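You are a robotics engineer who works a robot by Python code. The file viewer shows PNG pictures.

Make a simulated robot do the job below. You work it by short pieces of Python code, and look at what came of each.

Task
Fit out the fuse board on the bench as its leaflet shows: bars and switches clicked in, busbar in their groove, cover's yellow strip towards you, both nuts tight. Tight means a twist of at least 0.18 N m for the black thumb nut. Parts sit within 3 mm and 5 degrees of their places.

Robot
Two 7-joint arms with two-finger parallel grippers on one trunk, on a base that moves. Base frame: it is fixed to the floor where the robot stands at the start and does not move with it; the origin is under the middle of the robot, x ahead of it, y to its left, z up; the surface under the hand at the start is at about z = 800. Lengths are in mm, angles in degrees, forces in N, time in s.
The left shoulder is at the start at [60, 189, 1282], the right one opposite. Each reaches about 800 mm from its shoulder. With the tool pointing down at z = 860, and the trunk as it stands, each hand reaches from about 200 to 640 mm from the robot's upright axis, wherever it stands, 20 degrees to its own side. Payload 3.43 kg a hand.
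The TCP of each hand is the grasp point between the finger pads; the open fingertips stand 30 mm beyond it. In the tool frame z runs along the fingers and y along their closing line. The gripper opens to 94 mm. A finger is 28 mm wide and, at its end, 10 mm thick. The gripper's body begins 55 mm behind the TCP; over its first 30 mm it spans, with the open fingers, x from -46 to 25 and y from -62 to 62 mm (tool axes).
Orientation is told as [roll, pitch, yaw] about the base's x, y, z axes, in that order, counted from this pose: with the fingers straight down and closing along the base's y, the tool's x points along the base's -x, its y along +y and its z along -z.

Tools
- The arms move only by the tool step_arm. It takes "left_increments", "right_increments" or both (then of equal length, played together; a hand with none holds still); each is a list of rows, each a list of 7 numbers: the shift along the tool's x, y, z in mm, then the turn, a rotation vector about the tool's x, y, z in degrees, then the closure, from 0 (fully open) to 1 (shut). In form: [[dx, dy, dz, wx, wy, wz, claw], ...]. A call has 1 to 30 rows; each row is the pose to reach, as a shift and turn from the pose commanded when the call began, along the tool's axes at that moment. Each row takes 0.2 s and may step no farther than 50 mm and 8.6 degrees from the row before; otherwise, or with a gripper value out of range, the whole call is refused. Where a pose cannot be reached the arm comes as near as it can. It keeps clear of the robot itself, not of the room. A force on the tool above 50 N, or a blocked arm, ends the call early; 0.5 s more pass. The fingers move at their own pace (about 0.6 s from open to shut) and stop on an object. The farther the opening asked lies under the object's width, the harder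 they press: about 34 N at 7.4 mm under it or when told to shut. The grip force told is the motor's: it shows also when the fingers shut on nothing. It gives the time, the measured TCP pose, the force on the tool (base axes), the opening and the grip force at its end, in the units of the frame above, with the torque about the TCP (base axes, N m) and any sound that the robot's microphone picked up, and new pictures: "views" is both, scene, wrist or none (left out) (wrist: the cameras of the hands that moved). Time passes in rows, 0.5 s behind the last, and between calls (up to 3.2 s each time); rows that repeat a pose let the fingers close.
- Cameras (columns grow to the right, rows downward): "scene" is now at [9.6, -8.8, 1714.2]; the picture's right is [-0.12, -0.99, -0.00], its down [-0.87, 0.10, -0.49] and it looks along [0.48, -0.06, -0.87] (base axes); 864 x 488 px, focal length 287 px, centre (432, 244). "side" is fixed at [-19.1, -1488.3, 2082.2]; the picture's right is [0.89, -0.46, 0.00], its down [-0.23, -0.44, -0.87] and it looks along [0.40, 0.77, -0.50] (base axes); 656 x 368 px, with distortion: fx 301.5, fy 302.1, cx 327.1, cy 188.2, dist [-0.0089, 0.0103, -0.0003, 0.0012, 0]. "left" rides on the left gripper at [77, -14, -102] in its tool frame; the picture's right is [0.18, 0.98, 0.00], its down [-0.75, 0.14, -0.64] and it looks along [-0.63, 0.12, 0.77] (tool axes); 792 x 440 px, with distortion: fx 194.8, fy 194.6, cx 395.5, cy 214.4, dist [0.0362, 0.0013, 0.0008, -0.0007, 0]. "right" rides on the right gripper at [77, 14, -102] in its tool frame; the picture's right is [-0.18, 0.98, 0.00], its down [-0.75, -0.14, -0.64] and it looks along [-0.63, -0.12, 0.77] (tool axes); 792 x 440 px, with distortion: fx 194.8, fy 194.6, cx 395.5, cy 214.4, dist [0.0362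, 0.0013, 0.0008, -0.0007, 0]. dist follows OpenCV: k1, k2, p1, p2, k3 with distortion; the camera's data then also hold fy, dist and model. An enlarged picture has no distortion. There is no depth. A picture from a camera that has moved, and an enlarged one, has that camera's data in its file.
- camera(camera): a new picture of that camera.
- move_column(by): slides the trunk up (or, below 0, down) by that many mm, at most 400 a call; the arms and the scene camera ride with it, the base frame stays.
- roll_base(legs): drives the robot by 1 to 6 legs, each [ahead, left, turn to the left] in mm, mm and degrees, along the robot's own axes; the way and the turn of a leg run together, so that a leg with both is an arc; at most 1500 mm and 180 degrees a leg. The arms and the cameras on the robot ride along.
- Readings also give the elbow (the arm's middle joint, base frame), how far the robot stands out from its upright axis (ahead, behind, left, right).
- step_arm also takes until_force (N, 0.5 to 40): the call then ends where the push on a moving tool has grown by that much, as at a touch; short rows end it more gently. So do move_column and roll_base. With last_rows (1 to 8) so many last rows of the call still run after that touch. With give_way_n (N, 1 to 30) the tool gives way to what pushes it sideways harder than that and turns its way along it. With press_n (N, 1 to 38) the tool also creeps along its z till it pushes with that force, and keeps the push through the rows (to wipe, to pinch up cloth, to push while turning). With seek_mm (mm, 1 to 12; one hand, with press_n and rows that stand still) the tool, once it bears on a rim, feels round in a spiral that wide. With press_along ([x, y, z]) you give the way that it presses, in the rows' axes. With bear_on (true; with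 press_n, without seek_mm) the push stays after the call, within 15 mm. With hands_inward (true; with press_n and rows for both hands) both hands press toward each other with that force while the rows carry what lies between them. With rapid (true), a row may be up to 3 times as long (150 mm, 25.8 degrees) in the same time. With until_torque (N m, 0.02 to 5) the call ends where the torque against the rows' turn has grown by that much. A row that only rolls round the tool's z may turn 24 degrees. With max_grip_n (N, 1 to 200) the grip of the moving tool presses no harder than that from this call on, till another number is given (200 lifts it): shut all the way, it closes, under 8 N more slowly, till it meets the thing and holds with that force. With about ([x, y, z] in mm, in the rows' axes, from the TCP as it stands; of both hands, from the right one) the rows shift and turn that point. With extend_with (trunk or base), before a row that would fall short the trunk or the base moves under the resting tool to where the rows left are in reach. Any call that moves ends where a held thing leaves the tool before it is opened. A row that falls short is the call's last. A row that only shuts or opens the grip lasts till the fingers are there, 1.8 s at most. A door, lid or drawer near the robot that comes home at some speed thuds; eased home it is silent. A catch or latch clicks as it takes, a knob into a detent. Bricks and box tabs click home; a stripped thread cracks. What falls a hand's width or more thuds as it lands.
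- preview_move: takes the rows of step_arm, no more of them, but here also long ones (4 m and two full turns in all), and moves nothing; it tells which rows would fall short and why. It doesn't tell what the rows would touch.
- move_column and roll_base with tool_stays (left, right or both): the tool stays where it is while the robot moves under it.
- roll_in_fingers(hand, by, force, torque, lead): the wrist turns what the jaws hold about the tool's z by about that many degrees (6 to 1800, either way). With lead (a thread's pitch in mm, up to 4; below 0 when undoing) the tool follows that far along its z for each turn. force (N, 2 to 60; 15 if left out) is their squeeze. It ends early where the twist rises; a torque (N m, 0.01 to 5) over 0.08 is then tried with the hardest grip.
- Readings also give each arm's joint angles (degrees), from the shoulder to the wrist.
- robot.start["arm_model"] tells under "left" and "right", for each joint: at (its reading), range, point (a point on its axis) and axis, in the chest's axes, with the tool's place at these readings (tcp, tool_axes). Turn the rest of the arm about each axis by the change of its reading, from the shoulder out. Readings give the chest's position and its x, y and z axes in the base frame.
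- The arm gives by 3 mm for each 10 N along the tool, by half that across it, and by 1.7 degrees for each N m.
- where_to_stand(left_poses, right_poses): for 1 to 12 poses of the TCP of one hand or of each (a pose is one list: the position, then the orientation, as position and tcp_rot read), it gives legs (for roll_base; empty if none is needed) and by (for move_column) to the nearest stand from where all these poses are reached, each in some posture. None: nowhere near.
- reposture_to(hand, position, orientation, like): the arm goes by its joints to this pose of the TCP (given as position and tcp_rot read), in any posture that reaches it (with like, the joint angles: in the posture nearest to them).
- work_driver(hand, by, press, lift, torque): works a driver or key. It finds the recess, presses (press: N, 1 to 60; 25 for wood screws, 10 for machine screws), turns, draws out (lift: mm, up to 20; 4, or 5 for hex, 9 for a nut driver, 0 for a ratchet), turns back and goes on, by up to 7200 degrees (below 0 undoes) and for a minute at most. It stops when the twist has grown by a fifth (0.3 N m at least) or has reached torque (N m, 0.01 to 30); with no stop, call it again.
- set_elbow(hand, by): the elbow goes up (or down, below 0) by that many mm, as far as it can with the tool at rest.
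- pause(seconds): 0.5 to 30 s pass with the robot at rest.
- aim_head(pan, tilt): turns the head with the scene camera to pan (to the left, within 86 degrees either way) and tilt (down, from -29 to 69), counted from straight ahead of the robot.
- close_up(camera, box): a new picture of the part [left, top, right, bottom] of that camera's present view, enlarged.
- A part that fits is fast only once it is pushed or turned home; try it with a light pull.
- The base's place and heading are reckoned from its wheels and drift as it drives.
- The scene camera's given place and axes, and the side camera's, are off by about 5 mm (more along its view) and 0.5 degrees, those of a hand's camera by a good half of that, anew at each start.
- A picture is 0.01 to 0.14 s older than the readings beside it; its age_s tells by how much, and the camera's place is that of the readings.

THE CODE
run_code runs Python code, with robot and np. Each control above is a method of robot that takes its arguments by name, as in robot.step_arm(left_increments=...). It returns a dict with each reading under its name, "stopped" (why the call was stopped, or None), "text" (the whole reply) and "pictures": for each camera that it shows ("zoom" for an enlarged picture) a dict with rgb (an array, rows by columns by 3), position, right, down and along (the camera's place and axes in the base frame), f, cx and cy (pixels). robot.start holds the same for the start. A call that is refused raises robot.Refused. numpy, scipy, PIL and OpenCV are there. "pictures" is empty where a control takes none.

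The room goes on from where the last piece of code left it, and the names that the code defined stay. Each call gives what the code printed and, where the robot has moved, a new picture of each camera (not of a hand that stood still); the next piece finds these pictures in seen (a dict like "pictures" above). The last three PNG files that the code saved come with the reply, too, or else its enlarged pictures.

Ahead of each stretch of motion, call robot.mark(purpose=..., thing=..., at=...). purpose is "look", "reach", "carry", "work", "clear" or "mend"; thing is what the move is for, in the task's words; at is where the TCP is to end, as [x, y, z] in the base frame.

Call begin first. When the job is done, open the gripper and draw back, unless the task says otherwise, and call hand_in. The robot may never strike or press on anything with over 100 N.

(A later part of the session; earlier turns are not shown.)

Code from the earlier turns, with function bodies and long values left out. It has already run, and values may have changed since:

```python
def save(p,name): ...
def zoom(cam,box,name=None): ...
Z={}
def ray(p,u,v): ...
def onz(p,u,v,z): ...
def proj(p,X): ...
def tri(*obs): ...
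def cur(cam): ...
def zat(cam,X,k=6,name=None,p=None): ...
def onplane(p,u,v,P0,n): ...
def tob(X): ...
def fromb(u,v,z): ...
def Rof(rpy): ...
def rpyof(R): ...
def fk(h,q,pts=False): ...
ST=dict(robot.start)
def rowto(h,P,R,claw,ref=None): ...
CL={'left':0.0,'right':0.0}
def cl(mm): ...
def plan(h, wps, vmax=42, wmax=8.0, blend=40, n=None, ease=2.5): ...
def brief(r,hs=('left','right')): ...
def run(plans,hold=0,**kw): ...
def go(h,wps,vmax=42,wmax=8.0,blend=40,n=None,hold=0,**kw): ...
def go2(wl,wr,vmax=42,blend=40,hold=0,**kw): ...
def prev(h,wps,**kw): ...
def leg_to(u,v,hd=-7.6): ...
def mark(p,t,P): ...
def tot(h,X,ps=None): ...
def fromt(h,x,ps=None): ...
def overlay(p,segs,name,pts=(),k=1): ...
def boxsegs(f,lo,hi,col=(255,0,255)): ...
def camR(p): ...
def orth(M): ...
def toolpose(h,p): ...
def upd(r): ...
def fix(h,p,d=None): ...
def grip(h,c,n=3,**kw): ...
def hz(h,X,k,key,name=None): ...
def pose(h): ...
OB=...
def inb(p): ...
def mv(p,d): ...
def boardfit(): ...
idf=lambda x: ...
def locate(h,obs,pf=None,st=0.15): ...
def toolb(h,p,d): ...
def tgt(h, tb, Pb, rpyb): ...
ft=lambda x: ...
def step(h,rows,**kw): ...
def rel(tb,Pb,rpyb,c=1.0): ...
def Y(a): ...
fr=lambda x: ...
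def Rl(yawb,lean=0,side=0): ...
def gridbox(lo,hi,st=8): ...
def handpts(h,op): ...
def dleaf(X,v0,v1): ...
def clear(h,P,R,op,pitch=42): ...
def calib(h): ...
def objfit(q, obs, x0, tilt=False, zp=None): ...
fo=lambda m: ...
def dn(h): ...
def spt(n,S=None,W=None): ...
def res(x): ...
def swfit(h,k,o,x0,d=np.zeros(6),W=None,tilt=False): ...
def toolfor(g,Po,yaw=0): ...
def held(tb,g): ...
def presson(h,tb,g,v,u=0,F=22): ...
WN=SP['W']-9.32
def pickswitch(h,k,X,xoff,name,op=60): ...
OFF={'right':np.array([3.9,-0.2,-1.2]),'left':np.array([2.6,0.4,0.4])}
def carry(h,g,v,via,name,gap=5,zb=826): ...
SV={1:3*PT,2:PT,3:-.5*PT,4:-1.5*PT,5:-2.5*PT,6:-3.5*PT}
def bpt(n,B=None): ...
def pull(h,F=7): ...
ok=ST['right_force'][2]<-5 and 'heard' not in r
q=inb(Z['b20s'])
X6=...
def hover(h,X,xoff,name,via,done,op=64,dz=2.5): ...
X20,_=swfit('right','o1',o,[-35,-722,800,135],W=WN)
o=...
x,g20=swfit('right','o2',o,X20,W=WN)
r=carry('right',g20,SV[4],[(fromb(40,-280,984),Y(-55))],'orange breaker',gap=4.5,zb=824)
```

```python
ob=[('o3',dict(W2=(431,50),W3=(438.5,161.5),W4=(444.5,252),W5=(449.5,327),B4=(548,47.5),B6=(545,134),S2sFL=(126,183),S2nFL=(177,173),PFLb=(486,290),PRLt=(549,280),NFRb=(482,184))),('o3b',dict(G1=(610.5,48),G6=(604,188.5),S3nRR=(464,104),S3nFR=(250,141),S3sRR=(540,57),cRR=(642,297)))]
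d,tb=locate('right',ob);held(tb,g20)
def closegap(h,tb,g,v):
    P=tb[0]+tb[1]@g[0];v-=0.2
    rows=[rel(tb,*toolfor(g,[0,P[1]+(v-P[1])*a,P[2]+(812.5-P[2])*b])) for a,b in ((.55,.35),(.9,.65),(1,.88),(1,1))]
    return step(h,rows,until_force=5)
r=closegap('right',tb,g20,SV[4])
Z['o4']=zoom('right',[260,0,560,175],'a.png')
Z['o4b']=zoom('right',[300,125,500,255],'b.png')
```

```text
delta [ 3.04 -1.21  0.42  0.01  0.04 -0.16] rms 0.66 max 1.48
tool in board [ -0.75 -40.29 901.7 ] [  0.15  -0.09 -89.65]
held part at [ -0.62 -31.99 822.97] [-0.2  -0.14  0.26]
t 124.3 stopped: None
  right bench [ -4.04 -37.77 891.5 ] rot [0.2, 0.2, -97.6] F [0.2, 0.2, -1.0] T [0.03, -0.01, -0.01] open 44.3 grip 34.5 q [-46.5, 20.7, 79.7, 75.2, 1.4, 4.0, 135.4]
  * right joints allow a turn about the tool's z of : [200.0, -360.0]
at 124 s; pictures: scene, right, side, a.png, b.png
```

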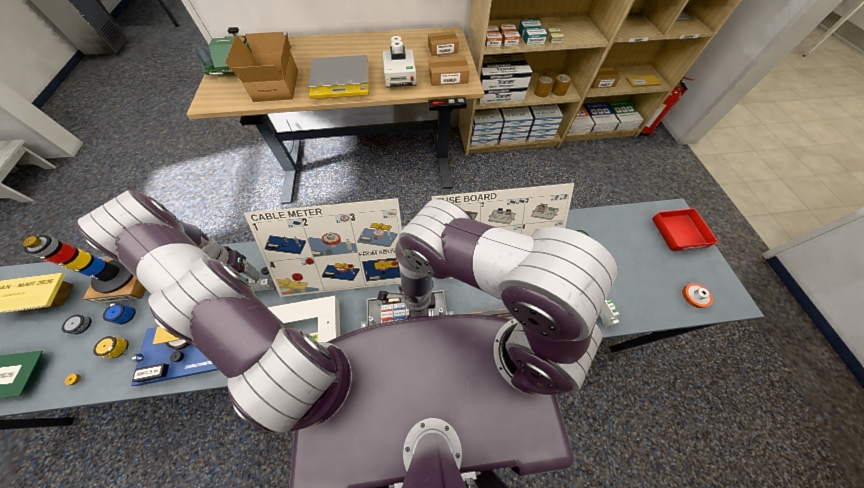

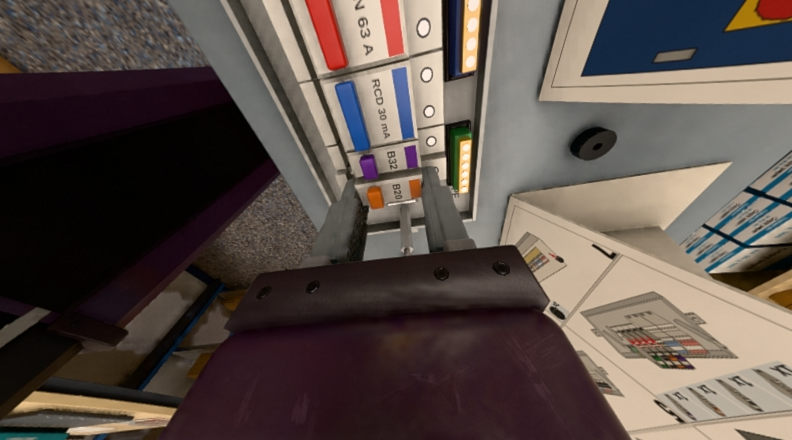

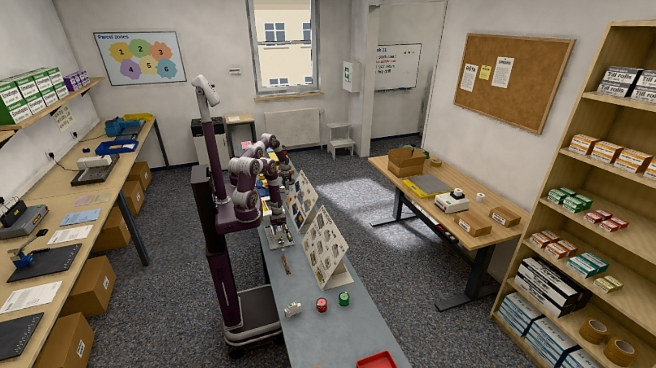

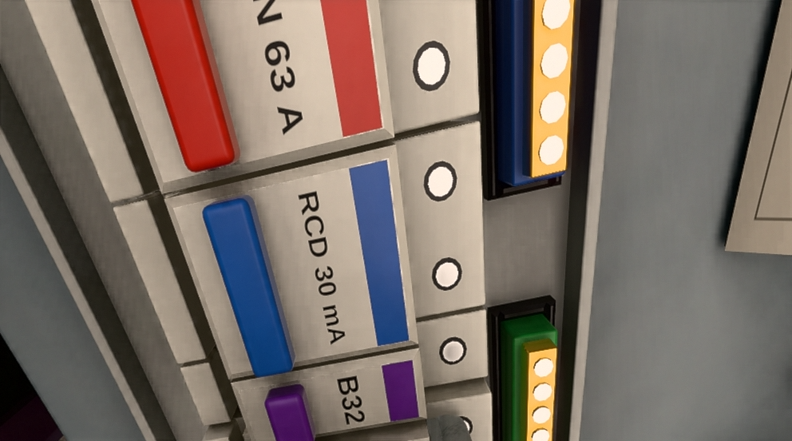

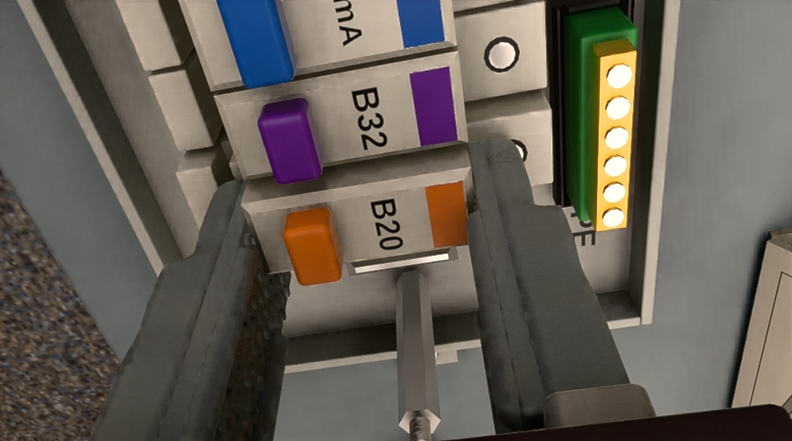

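```python
ob=[('o4',dict(W2=(431.5,66),W3=(440.5,181.5),W4=(447,274),W5=(452.5,351),B4=(554.5,60.5),B6=(551.5,150),S2sFL=(113,207),S2nFL=(164,196),PFLb=(489,307),PRLt=(554,296),NFRb=(484,199))),('o4b',dict(G1=(619.5,75),G6=(613.5,217.5),S3nRR=(467,140),S3nFR=(243,177),S3sRR=(546,87),cRR=(652,323)))]
d,tb=locate('right',ob);P=held(tb,g20)
def pull(h,F=8.5):
    z=(ST[h+'_force'][2]+F)*0.32
    r=step(h,[[0,0,-z/2,0,0,0,1],[0,0,-z,0,0,0,1],[0,0,-z,0,0,0,1]])
    if 'heard' not in r and -5.5<ST[h+'_force'][2]<-2: r=step(h,[[0,0,-.8,0,0,0,1]]*2);z+=.8
    return (z if ST[h+'_force'][2]<-5 and 'heard' not in r else None)
mark('work','orange breaker',fromb(-4,-36,886))
r=presson('right',tb,g20,SV[4])
z=None
if 'heard' in r: z=pull('right')
Z['o5']=zoom('right',[280,80,520,255],'a.png')
if z:
    r=hover('right',X6-[2,0,0,0],7,'green breaker',[(fromb(35,-260,955),)],'orange breaker',dz=z*.8)
    hz('right',fromb(X6[0],X6[1],850),3.5,'e1','b.png')
```

```text
delta [ 3.91 -1.43 -1.92  0.03  0.05 -0.17] rms 0.87 max 2.48
tool in board [ -0.32 -37.63 891.22] [  0.17   0.38 -90.11]
held part at [ -0.08 -28.67 812.56] [ 0.27 -0.16 -0.21]
t 126.5 stopped: stopped in row 9 (right hand): the force on the tool changed by as much as was asked; the commanded pose now lies on the row's line, as far along as the tool got
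  right bench [ -3.75 -36.92 886.3 ] rot [0.0, 0.0, -97.2] F [0.6, -0.7, -1.4] T [0.02, -0.07, -0.01] open 44.3 grip 34.1 q [-46.7, 22.6, 79.1, 74.1, 0.2, 4.2, 136.5]
  * right joints allow a turn about the tool's z of : [200.0, -360.0]
  * heard : snap
  * stopped in row 9 (right hand) : the force on the tool changed by as much as was asked; the commanded pose now lies on the row's line, as far along as the tool got
bottom 805.7083858393729
t 127.2 stopped: None
  right bench [ -3.65 -36.91 886.3 ] rot [0.0, 0.0, -97.2] F [-2.7, 2.1, -6.6] T [0.1, -0.05, 0.0] open 44.3 grip 33.9 q [-46.6, 22.5, 79.1, 74.1, 0.7, 4.1, 135.9]
  * right joints allow a turn about the tool's z of : [200.0, -360.0]
20 rows: every row is in reach
t 127.7 stopped: None
  right bench [ -2.86 -36.8  886.8 ] rot [-0.1, 0.0, -97.3] F [-1.1, -0.4, -0.8] T [0.02, 0.0, -0.02] open 58.2 grip 0.1 q [-46.5, 22.6, 79.0, 74.0, 0.6, 4.3, 135.9]
  * right joints allow a turn about the tool's z of : [200.0, -360.0]
t 133.6 stopped: None
  right bench [ -48.93 -621.53  918.6 ] rot [0.0, 0.0, -87.9] F [-0.3, 0.3, -0.7] T [0.02, 0.0, 0.0] open 64.3 grip 0.1 q [71.3, 62.8, 4.1, 96.3, -0.2, 16.7, 9.5]
  * right joints allow a turn about the tool's z of : [160.0, -180.0]
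at 134 s; pictures: scene, right, side, a.png, b.png
```

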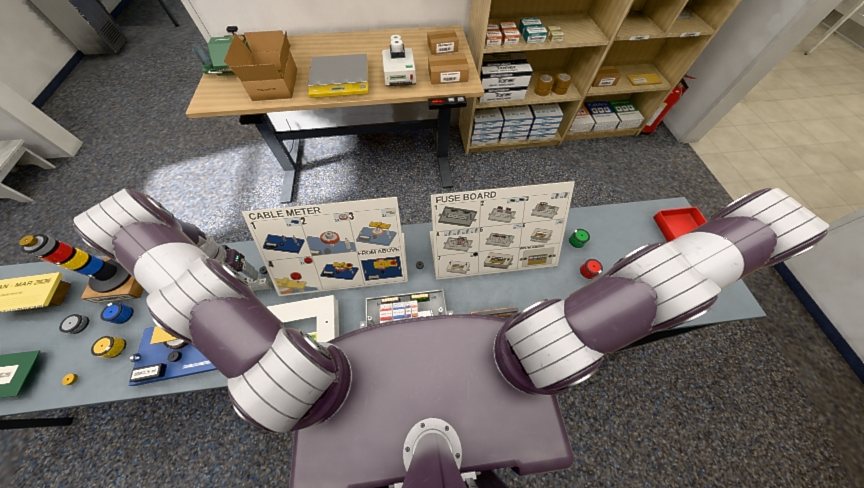

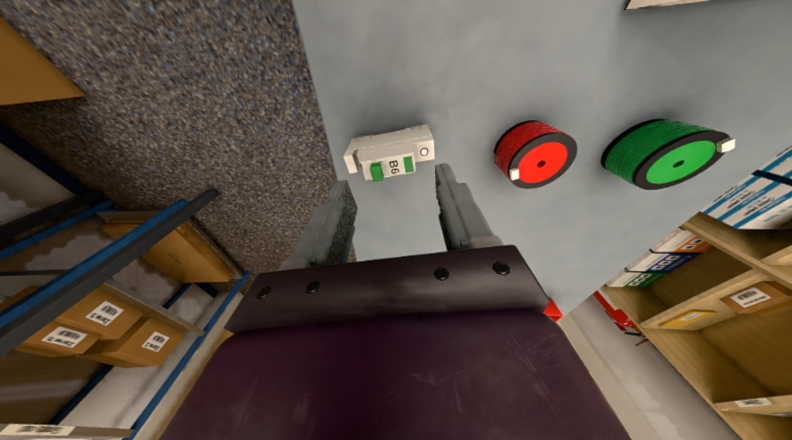

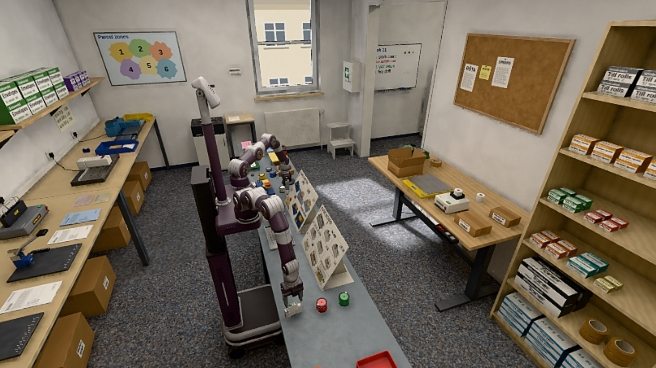

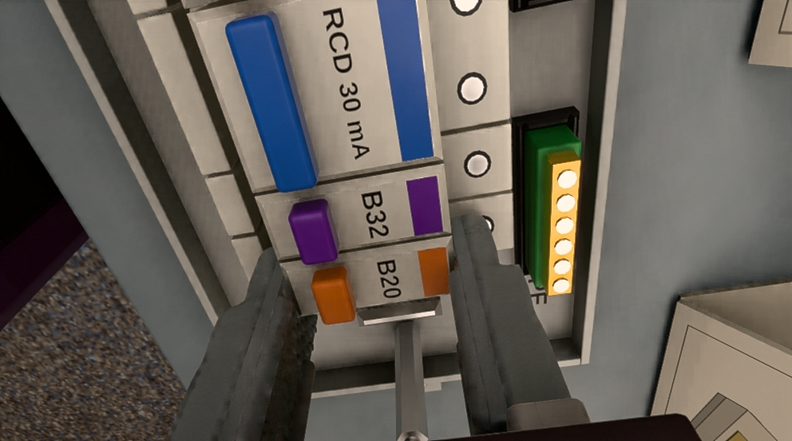

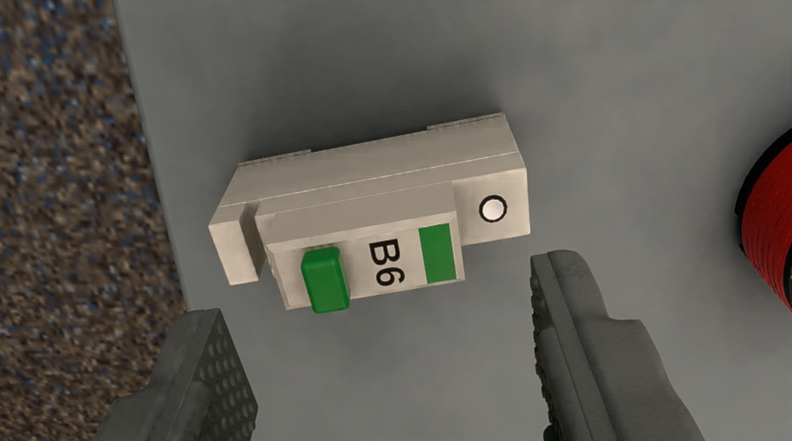

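```python
print(ST['chest position'],tob(pose('left')[0]))
Z['t1']=zoom('left',[290,105,510,227],'a.png')
```

```text
[168.6, 60.8, 1269.4] [155.48 478.15 920.66]
at 134 s; pictures: a.png
```

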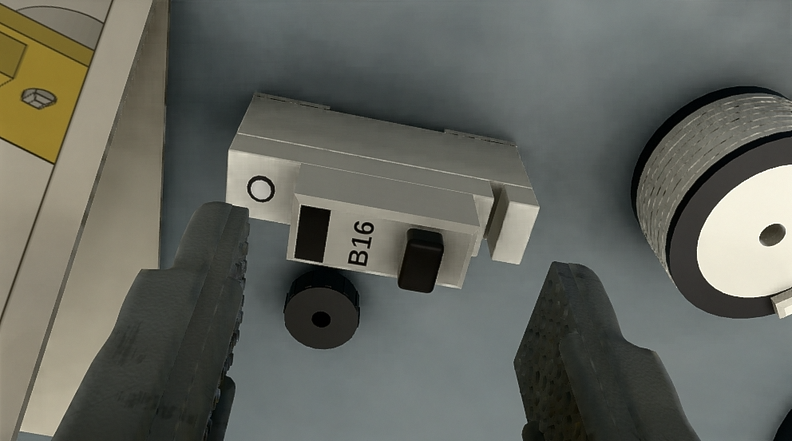

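```python
o=dict(bRR=(256,91),bFR=(516,141),sRR=(228,149),sFR=(540,206),sFL=(520,264),nRR=(294,193),nFR=(480,227),nRL=(287,260),nFL=(463,289),wRC=(261,189),lRR=(330,105),lFR=(445,128))
X16,_=swfit('left','t1',o,[160,475,800,-87],W=WN)
q=inb(fix('left',Z['t1']));NL=onz(q,321,319,X16[2]+12);print('nut L',NL,[np.linalg.norm(onz(q,u,v,NL[2])-NL) for u,v in[(283,318),(359,320),(321,349)]])
print(clear('left',fromb(X16[0]-7,X16[1],879),Rof(Y(X16[3]+90)),60))
if abs(X16[2]-800)<4:
    r=pickswitch('left','t1',X16,-7,'black breaker')
    Z['t2']=zoom('left',[305,130,495,235],'a.png')
```

```text
fit [156.99 475.28 798.87 -86.73] sd [0.18 0.09 0.41 0.14] rms 0.73
tool in board [155.31 477.6  919.52] [-0.38  0.14  2.99]
in tool [ -1.85  -1.62 120.66] [[-0.0048, -1.0, 0.0024], [-1.0, 0.0047, -0.0066], [0.0066, -0.0025, -1.0]]
nut L [218.1  467.68 810.87] [np.float64(13.48684406168376), np.float64(13.498257116055715), np.float64(13.144488796316905)]
{'body': 17, 'box': 38, 'cam': 114, 'wrist': 61, 'fing': 16, 'fore': 93, 'reach': 471}
tool in board [155.31 477.6  919.52] [-0.38  0.14  2.99]
t 135.1 stopped: None
  left bench [149.89 474.29 879.7 ] rot [-0.2, 0.1, -4.3] F [-0.5, -1.3, 0.4] T [-0.03, -0.04, -0.04] open 59.6 grip 0.1 q [44.2, 80.0, -6.7, 80.2, 0.5, 26.6, -41.7]
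  * left joints allow a turn about the tool's z of : [130.0, -210.0]
t 136.1 stopped: None
  left bench [149.91 477.12 879.4 ] rot [-0.2, 0.2, -4.3] F [0.3, 0.1, 2.0] T [-0.03, -0.04, 0.02] open 44.5 grip 34.1 q [44.2, 80.1, -6.8, 79.9, 0.3, 26.9, -41.5]
  * left_mean force : [-0.07, 0.57, 1.23]
  * right_mean force : [0.14, 0.07, -0.11]
  * left joints allow a turn about the tool's z of : [130.0, -210.0]
at 136 s; pictures: scene, left, side, a.png
```

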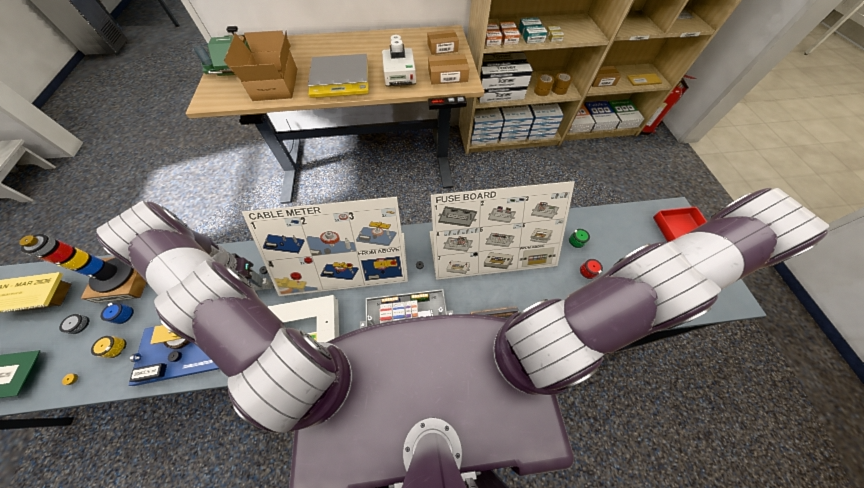

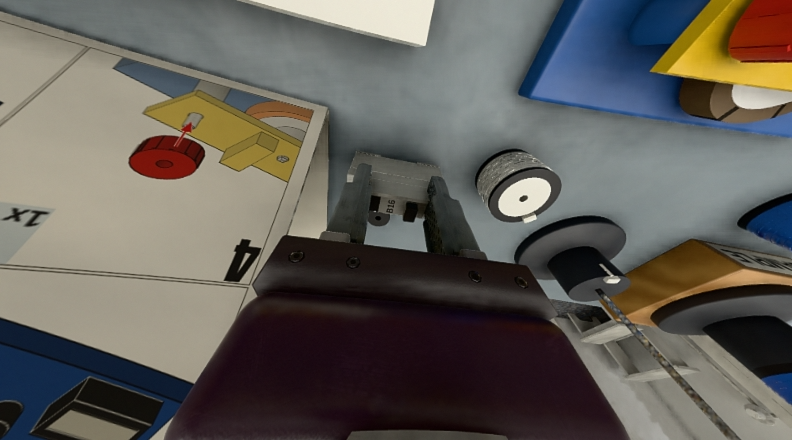

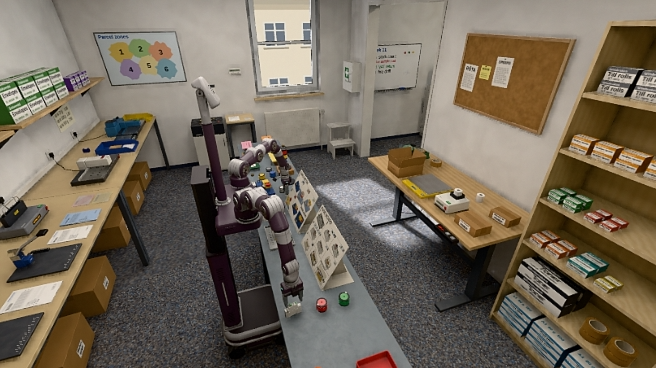

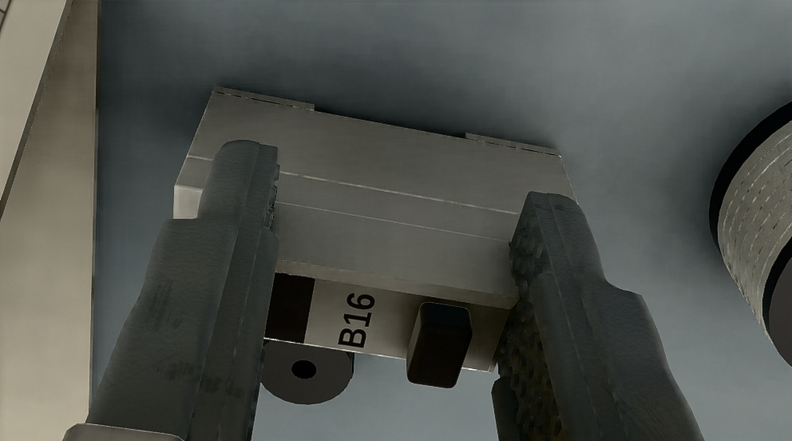

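```python
o=dict(bRR=(214,86),bFR=(559,149),sRR=(174,185),lRR=(314,105),lFR=(466,133),nFL=(497,372))
x,g16=swfit('left','t2',o,X16,W=WN)
if -10<g16[0][0]<-5.3 and abs(g16[0][1])<1.5:
    r=carry('left',g16,SV[5],[(fromb(45,260,984),Y(55))],'black breaker',gap=4.5,zb=830)
    Z['t3']=zoom('left',[250,0,580,183],'a.png')
    Z['t3b']=zoom('left',[290,120,500,255],'b.png')
```

```text
fit [156.14 475.78 799.29 -86.41] sd [0.2  0.09 0.36 0.17] rms 1.32
tool in board [149.03 475.37 878.64] [-0.18  0.09  3.28]
in tool [-7.23  0.27 79.34] [[-0.0054, -1.0, 0.0015], [-1.0, 0.0054, -0.0032], [0.0032, -0.0015, -1.0]]
clearance 22
21 rows: every row is in reach
t 142.2 stopped: None
  left bench [ -4.54 -58.21 906.8 ] rot [-0.2, 0.0, 82.4] F [-0.2, 0.7, 0.3] T [0.03, -0.02, 0.0] open 44.5 grip 33.8 q [-48.5, 47.6, 27.5, 113.9, 0.8, -9.3, 137.3]
  * left joints allow a turn about the tool's z of : [310.0, -190.0]
at 142 s; pictures: scene, left, side, a.png, b.png
```

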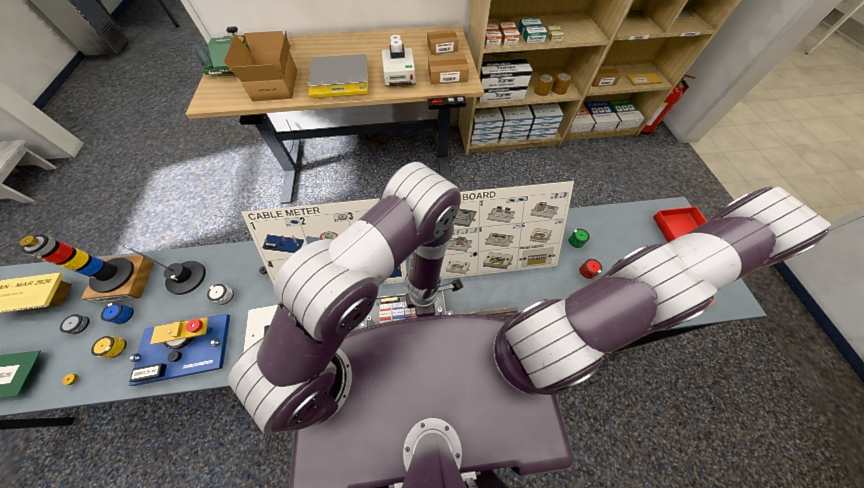

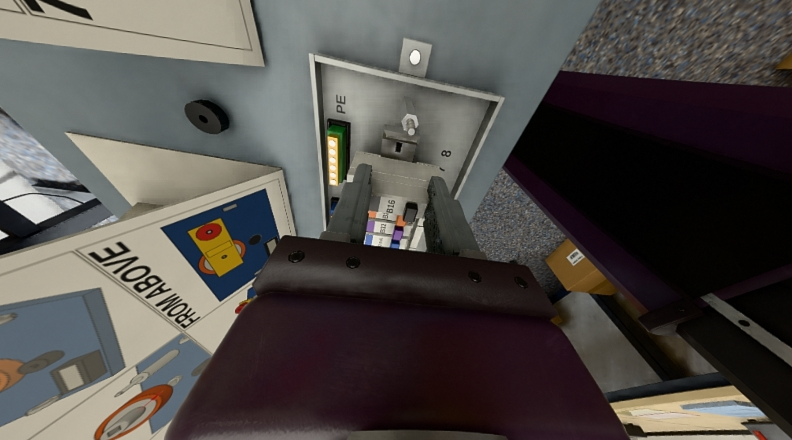

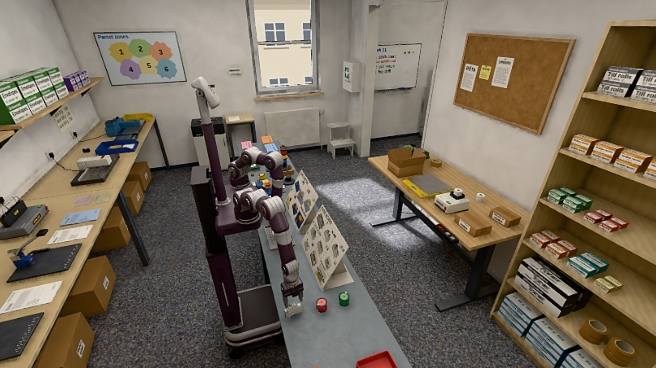

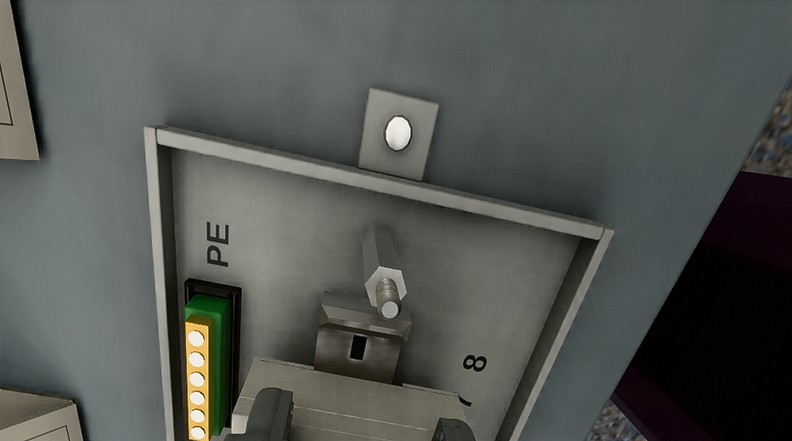

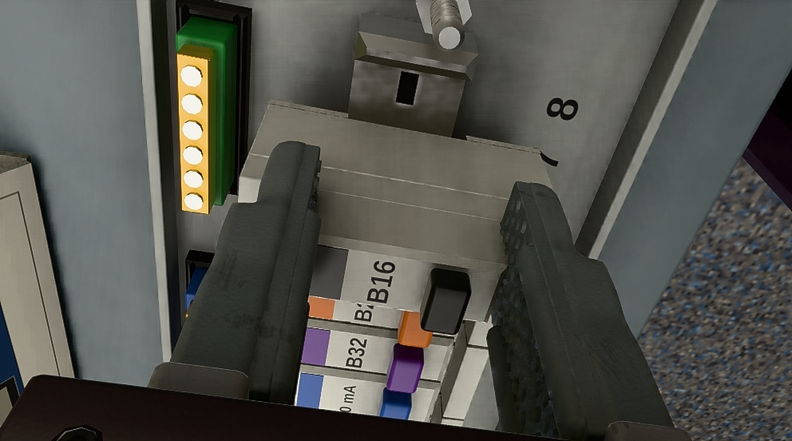

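```python
OB['left5']=[('t3',dict(tR=(398,132.5),cRR=(143,126),cFR=(615,231),sR=(390,309.5),hR=(386,286),PRRt=(186,277),PFRb=(241,287))),('t3b',dict(G6=(191.5,76),G1=(193,201.5),m6=(407.5,88),sR=(449.5,38),NRRt=(187,250)))]
d,tb=locate('left',OB['left5']);held(tb,g16)
x,g16b=swfit('left','t3b',dict(bRR=(269,99),bFR=(539,149),sRR=(238,177),lRR=(349,114),lFR=(467,136),nFL=(490,323)),[0,-51,828,0],d=d,W=WN)
r=closegap('left',tb,g16,SV[5])
Z['t4']=zoom('left',[250,0,580,183],'a.png')
Z['t4b']=zoom('left',[290,120,500,255],'b.png')
```

```text
delta [ 2.86 -0.27  0.36  0.04  0.05 -0.32] rms 1.56 max 6.08
tool in board [ -0.97 -59.97 907.29] [-0.18 -0.06 89.64]
held part at [ -0.94 -52.66 827.96] [ 0.14  0.01 -0.05]
fit [ -0.88 -52.73 828.36  -0.19] sd [0.11 0.26 0.46 0.21] rms 0.98
tool in board [ -0.97 -59.97 907.29] [-0.18 -0.06 89.64]
in tool [-7.16  0.2  78.95] [[-0.003, -1.0, -0.001], [-1.0, 0.003, -0.0031], [0.0031, 0.001, -1.0]]
t 143.4 stopped: None
  left bench [ -2.96 -52.65 891.5 ] rot [-0.1, -0.1, 82.4] F [-0.8, -0.3, -2.0] T [-0.03, -0.02, -0.02] open 44.5 grip 33.0 q [-47.4, 50.5, 28.4, 111.9, 0.7, -11.0, 136.3]
  * left joints allow a turn about the tool's z of : [300.0, -30.0]
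at 143 s; pictures: scene, left, side, a.png, b.png
```

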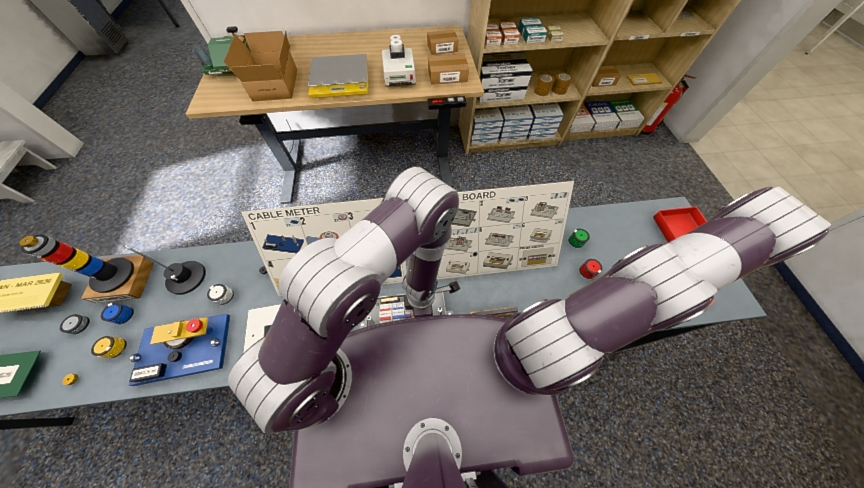

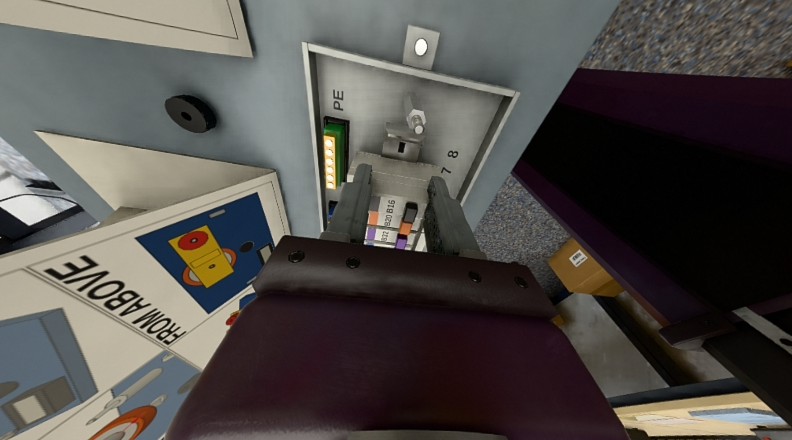

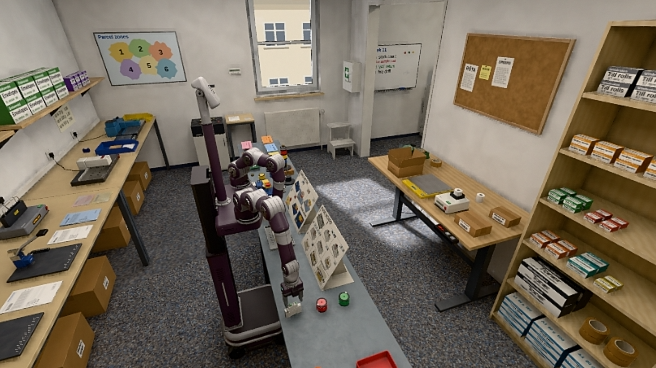

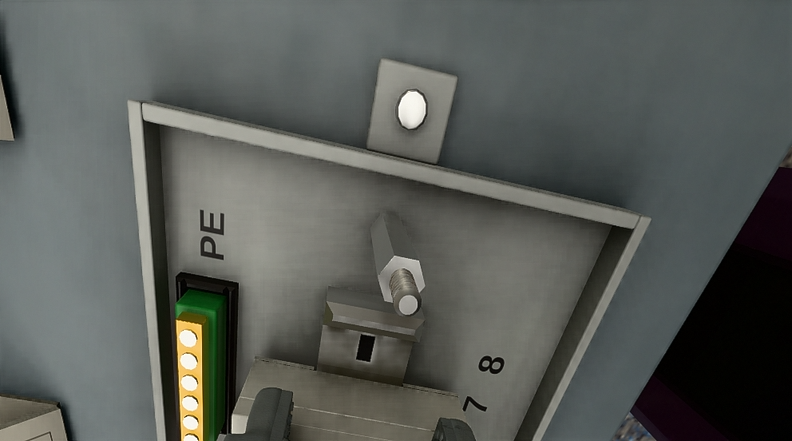

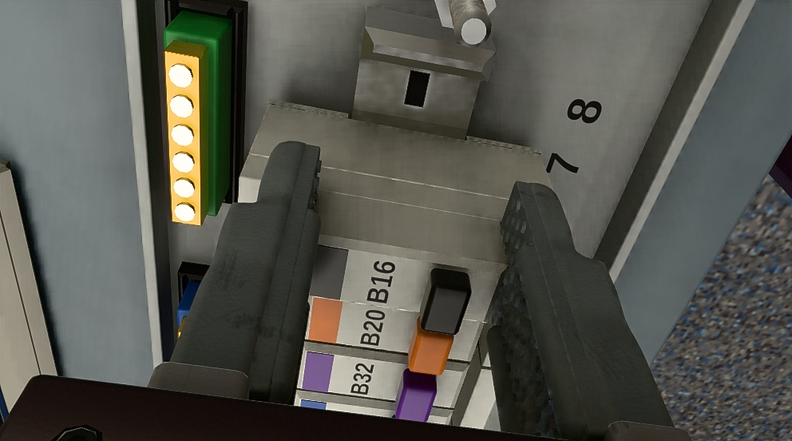

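```python
ob=[('t4',dict(tR=(412,108.5),cRR=(128,100),cFR=(652,218),sR=(408,305),PRRt=(177,271),PFRb=(239,282))),('t4b',dict(G6=(180.5,75),G1=(184.5,212),m6=(417.5,88),sR=(474,31.5),NRRt=(179,262)))]
d,tb=locate('left',ob);P=held(tb,g16)
mark('work','black breaker',fromb(-3,-54,886))
r=presson('left',tb,g16,SV[5])
z=None
if 'heard' in r: z=pull('left')
Z['t5']=zoom('left',[280,80,520,255],'a.png')
if z:
    P=pose('left')[0];CL['left']=cl(58)
    w=[([P[0],P[1],960],),(fromb(40,200,965),None,cl(70)),(fromb(52,327,965),Y(93.7),cl(78)),(fromb(52,327,935),)]
    if prev('left',w):
        mark('clear','black breaker',P+[0,0,60]);r=step('left',[[0,0,z*.8,0,0,0,cl(58)]]*2)
        mark('reach','cover',fromb(52,327,876));r=go('left',w)
        Z['c1']=zoom('left',[300,0,700,240],'b.png')
        Z['e1']=zoom('right',[290,105,510,227],'c.png')
```

```text
delta [ 3.13  0.5   0.39  0.19  0.05 -0.27] rms 1.55 max 6.18
tool in board [  0.71 -53.67 891.19] [-0.15 -0.16 89.6 ]
held part at [  0.71 -46.22 811.87] [ 0.25  0.03 -0.09]
t 145.6 stopped: stopped in row 8 (left hand): the force on the tool changed by as much as was asked; the commanded pose now lies on the row's line, as far along as the tool got
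  left bench [ -4.13 -52.21 887.2 ] rot [-0.2, 0.3, 82.5] F [-1.3, -1.4, -2.2] T [-0.05, 0.02, -0.02] open 44.5 grip 34.2 q [-47.3, 51.2, 28.8, 111.2, -0.3, -11.7, 137.3]
  * left joints allow a turn about the tool's z of : [300.0, -30.0]
  * heard : snap
  * stopped in row 8 (left hand) : the force on the tool changed by as much as was asked; the commanded pose now lies on the row's line, as far along as the tool got
bottom 807.9575480669155
t 146.3 stopped: None
  left bench [ -4.13 -52.21 887.2 ] rot [-0.2, 0.3, 82.5] F [-3.4, -3.3, -4.9] T [-0.05, 0.01, -0.02] open 44.5 grip 34.0 q [-47.2, 51.2, 28.9, 111.2, -0.5, -11.8, 137.4]
  * left joints allow a turn about the tool's z of : [300.0, -30.0]
t 146.8 stopped: None
  left bench [ -4.13 -52.21 887.2 ] rot [-0.2, 0.3, 82.5] F [-5.7, -4.3, -8.3] T [-0.06, 0.01, 0.0] open 44.5 grip 33.9 q [-47.2, 51.2, 28.9, 111.3, -0.5, -11.9, 137.4]
  * left joints allow a turn about the tool's z of : [300.0, -30.0]
14 rows: every row is in reach
t 147.6 stopped: None
  left bench [ -2.92 -49.93 886.9 ] rot [-0.7, 0.2, 82.4] F [0.4, -0.9, -0.2] T [0.0, 0.0, -0.01] open 58.0 grip 0.1 q [-47.4, 51.1, 29.1, 111.4, 1.2, -12.3, 135.9]
  * left joints allow a turn about the tool's z of : [300.0, -30.0]
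t 150.8 stopped: None
  left bench [ 51.24 327.45 935.7 ] rot [0.4, 0.1, 86.0] F [-0.1, -0.4, 0.7] T [0.0, 0.01, 0.03] open 78.3 grip 0.0 q [37.1, 40.9, 29.5, 109.3, -2.4, 0.6, 58.7]
  * left joints allow a turn about the tool's z of : [360.0, -280.0]
at 151 s; pictures: scene, left, side, a.png, b.png, c.png
```

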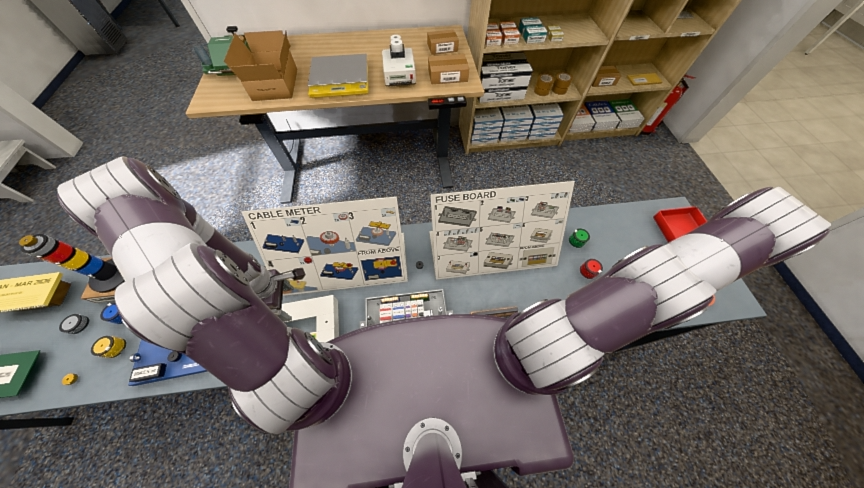

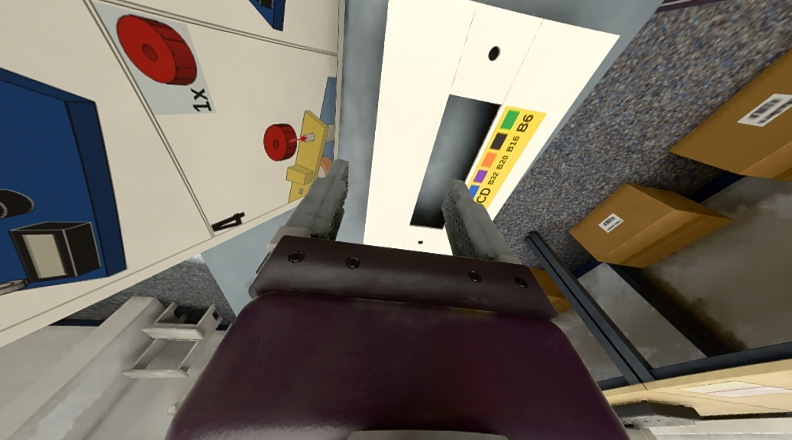

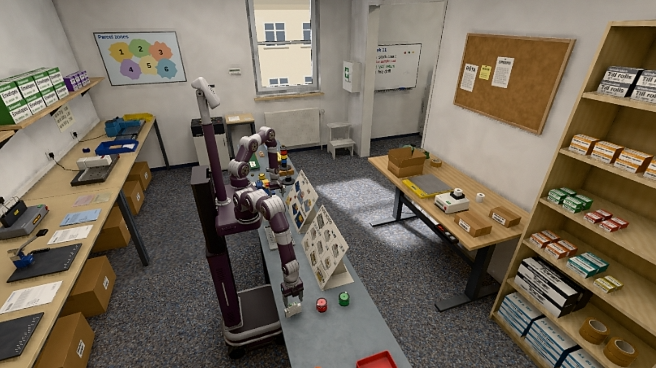

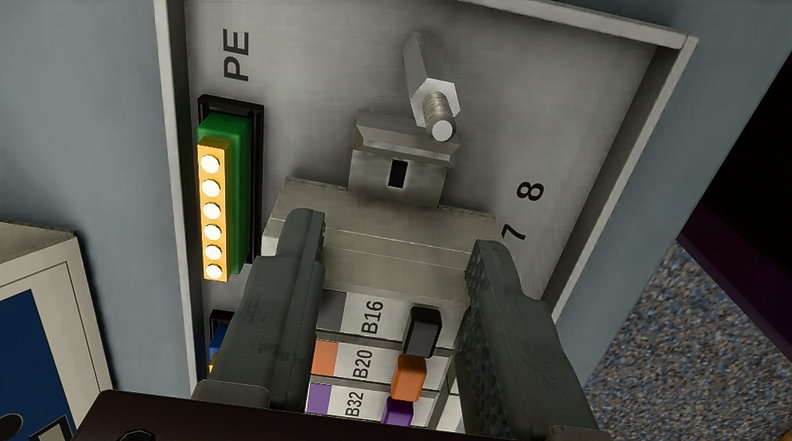

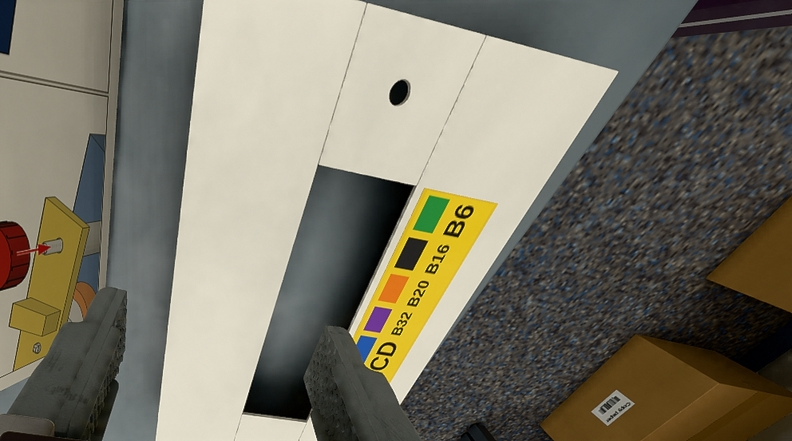

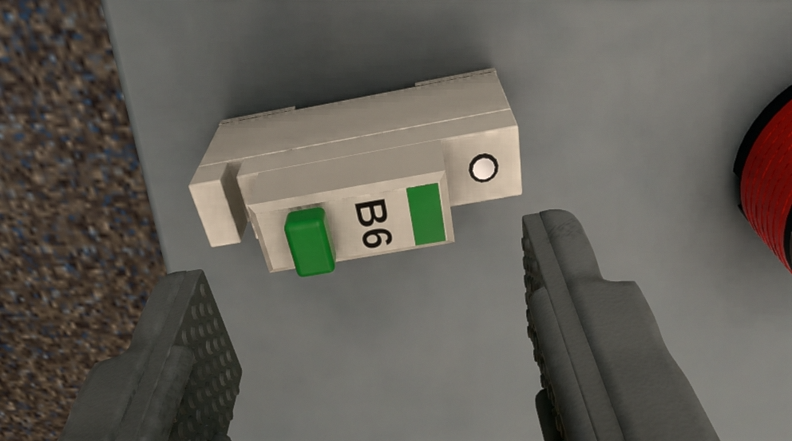

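```python
o=dict(bFL=(221,122),bRL=(494,68),sFL=(189,185),sRL=(518,124),sFR=(211,247),sRR=(522,194),nFL=(249,204),nRL=(446,169),nFR=(271,272),nRR=(454,241),wRC=(483.5,168),lFL=(295,107),lRL=(416,83))
X6,_=swfit('right','e1',o,[-52,-615,800,10],W=WN)
if abs(X6[2]-800)<4:
    r=pickswitch('right','e1',X6,7,'green breaker')
    Z['e2']=zoom('right',[310,130,490,230],'a.png')
```

```text
fit [ -52.72 -614.94  800.16    9.71] sd [0.07 0.16 0.36 0.13] rms 0.7
tool in board [ -48.43 -621.31  918.35] [  0.03  -0.04 -80.31]
in tool [  7.1   -3.21 118.18] [[0.0003, 1.0, -0.0007], [1.0, -0.0003, 0.0005], [0.0005, -0.0007, -1.0]]
tool in board [ -48.43 -621.31  918.35] [  0.03  -0.04 -80.31]
t 153.0 stopped: None
  right bench [ -51.95 -623.85  879.3 ] rot [0.0, 0.0, -87.9] F [-0.7, -0.8, 0.0] T [0.02, 0.04, 0.01] open 61.2 grip 0.2 q [71.6, 72.7, -2.6, 95.5, -0.3, 14.3, 9.3]
  * right joints allow a turn about the tool's z of : [160.0, -180.0]
t 154.0 stopped: None
  right bench [ -52.21 -623.38  879.2 ] rot [0.0, 0.1, -87.9] F [0.1, -0.8, -0.5] T [-0.02, -0.03, -0.02] open 44.4 grip 34.1 q [71.6, 72.6, -2.5, 95.5, -0.4, 14.4, 9.4]
  * left_mean force : [0.23, 0.21, 0.15]
  * right_mean force : [-0.04, 0.11, -0.07]
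  * right joints allow a turn about the tool's z of : [160.0, -180.0]
at 154 s; pictures: scene, right, side, a.png
```

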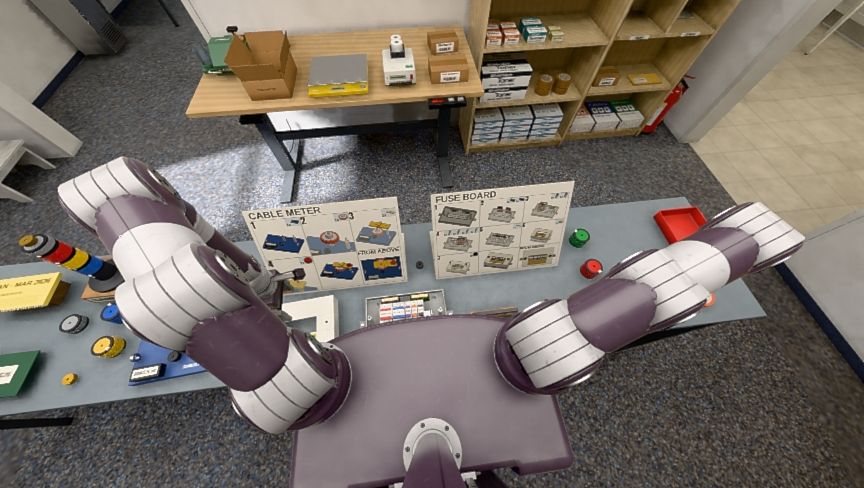

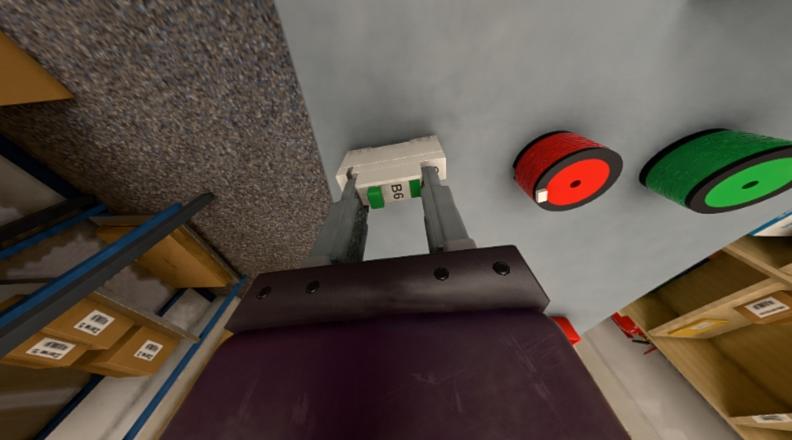

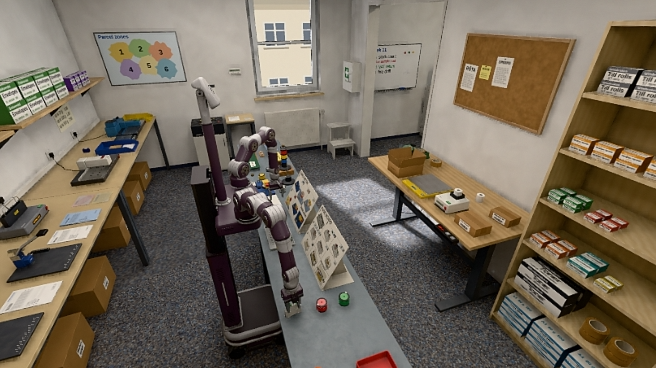

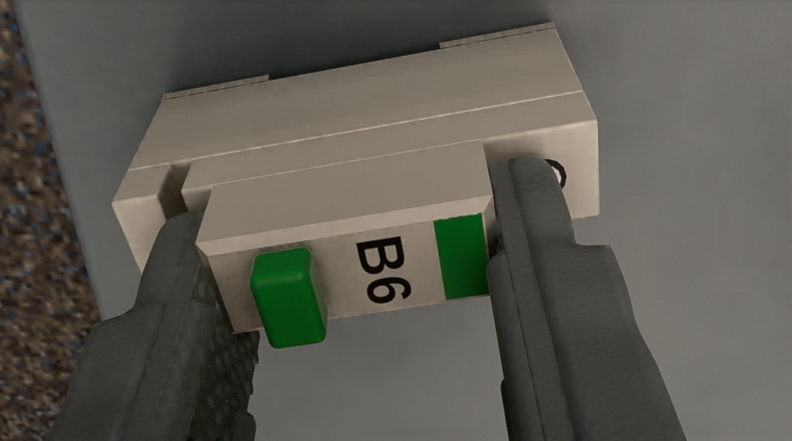

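```python
o=dict(bFL=(164,94),bRL=(553,22),sFL=(112,202),sRL=(598,119),sRR=(600,214),nFL=(195,242),nRL=(493,195),nFR=(233,333),lFL=(269,75),lRL=(440,43),kFL=(213,185),kRL=(484,141))
x,g6=swfit('right','e2',o,X6,W=WN)
OFF['right']=np.array([3.8,-0.3,-0.8])
r=carry('right',g6,SV[6],[(fromb(35,-280,984),Y(-88))],'green breaker',gap=3.5,zb=832)
Z['e3']=zoom('right',[260,0,560,175],'a.png')
Z['e3b']=zoom('right',[300,125,500,255],'b.png')
```

```text
fit [ -51.86 -614.52  800.9     9.77] sd [0.05 0.11 0.21 0.1 ] rms 1.4
tool in board [ -50.51 -622.58  880.14] [ -0.07   0.2  -80.26]
in tool [ 7.89  0.13 79.27] [[0.0006, 1.0, 0.0036], [1.0, -0.0006, -0.0013], [-0.0013, 0.0036, -1.0]]
clearance 120
20 rows: every row is in reach
t 159.7 stopped: None
  right bench [ -4.76 -77.71 910.7 ] rot [-0.2, -0.1, -97.5] F [0.5, 0.4, -0.8] T [0.01, 0.0, 0.01] open 44.4 grip 34.0 q [-40.2, 45.7, 29.9, 120.0, 0.2, -15.5, 130.4]
  * right joints allow a turn about the tool's z of : [40.0, -300.0]
at 160 s; pictures: scene, right, side, a.png, b.png
```

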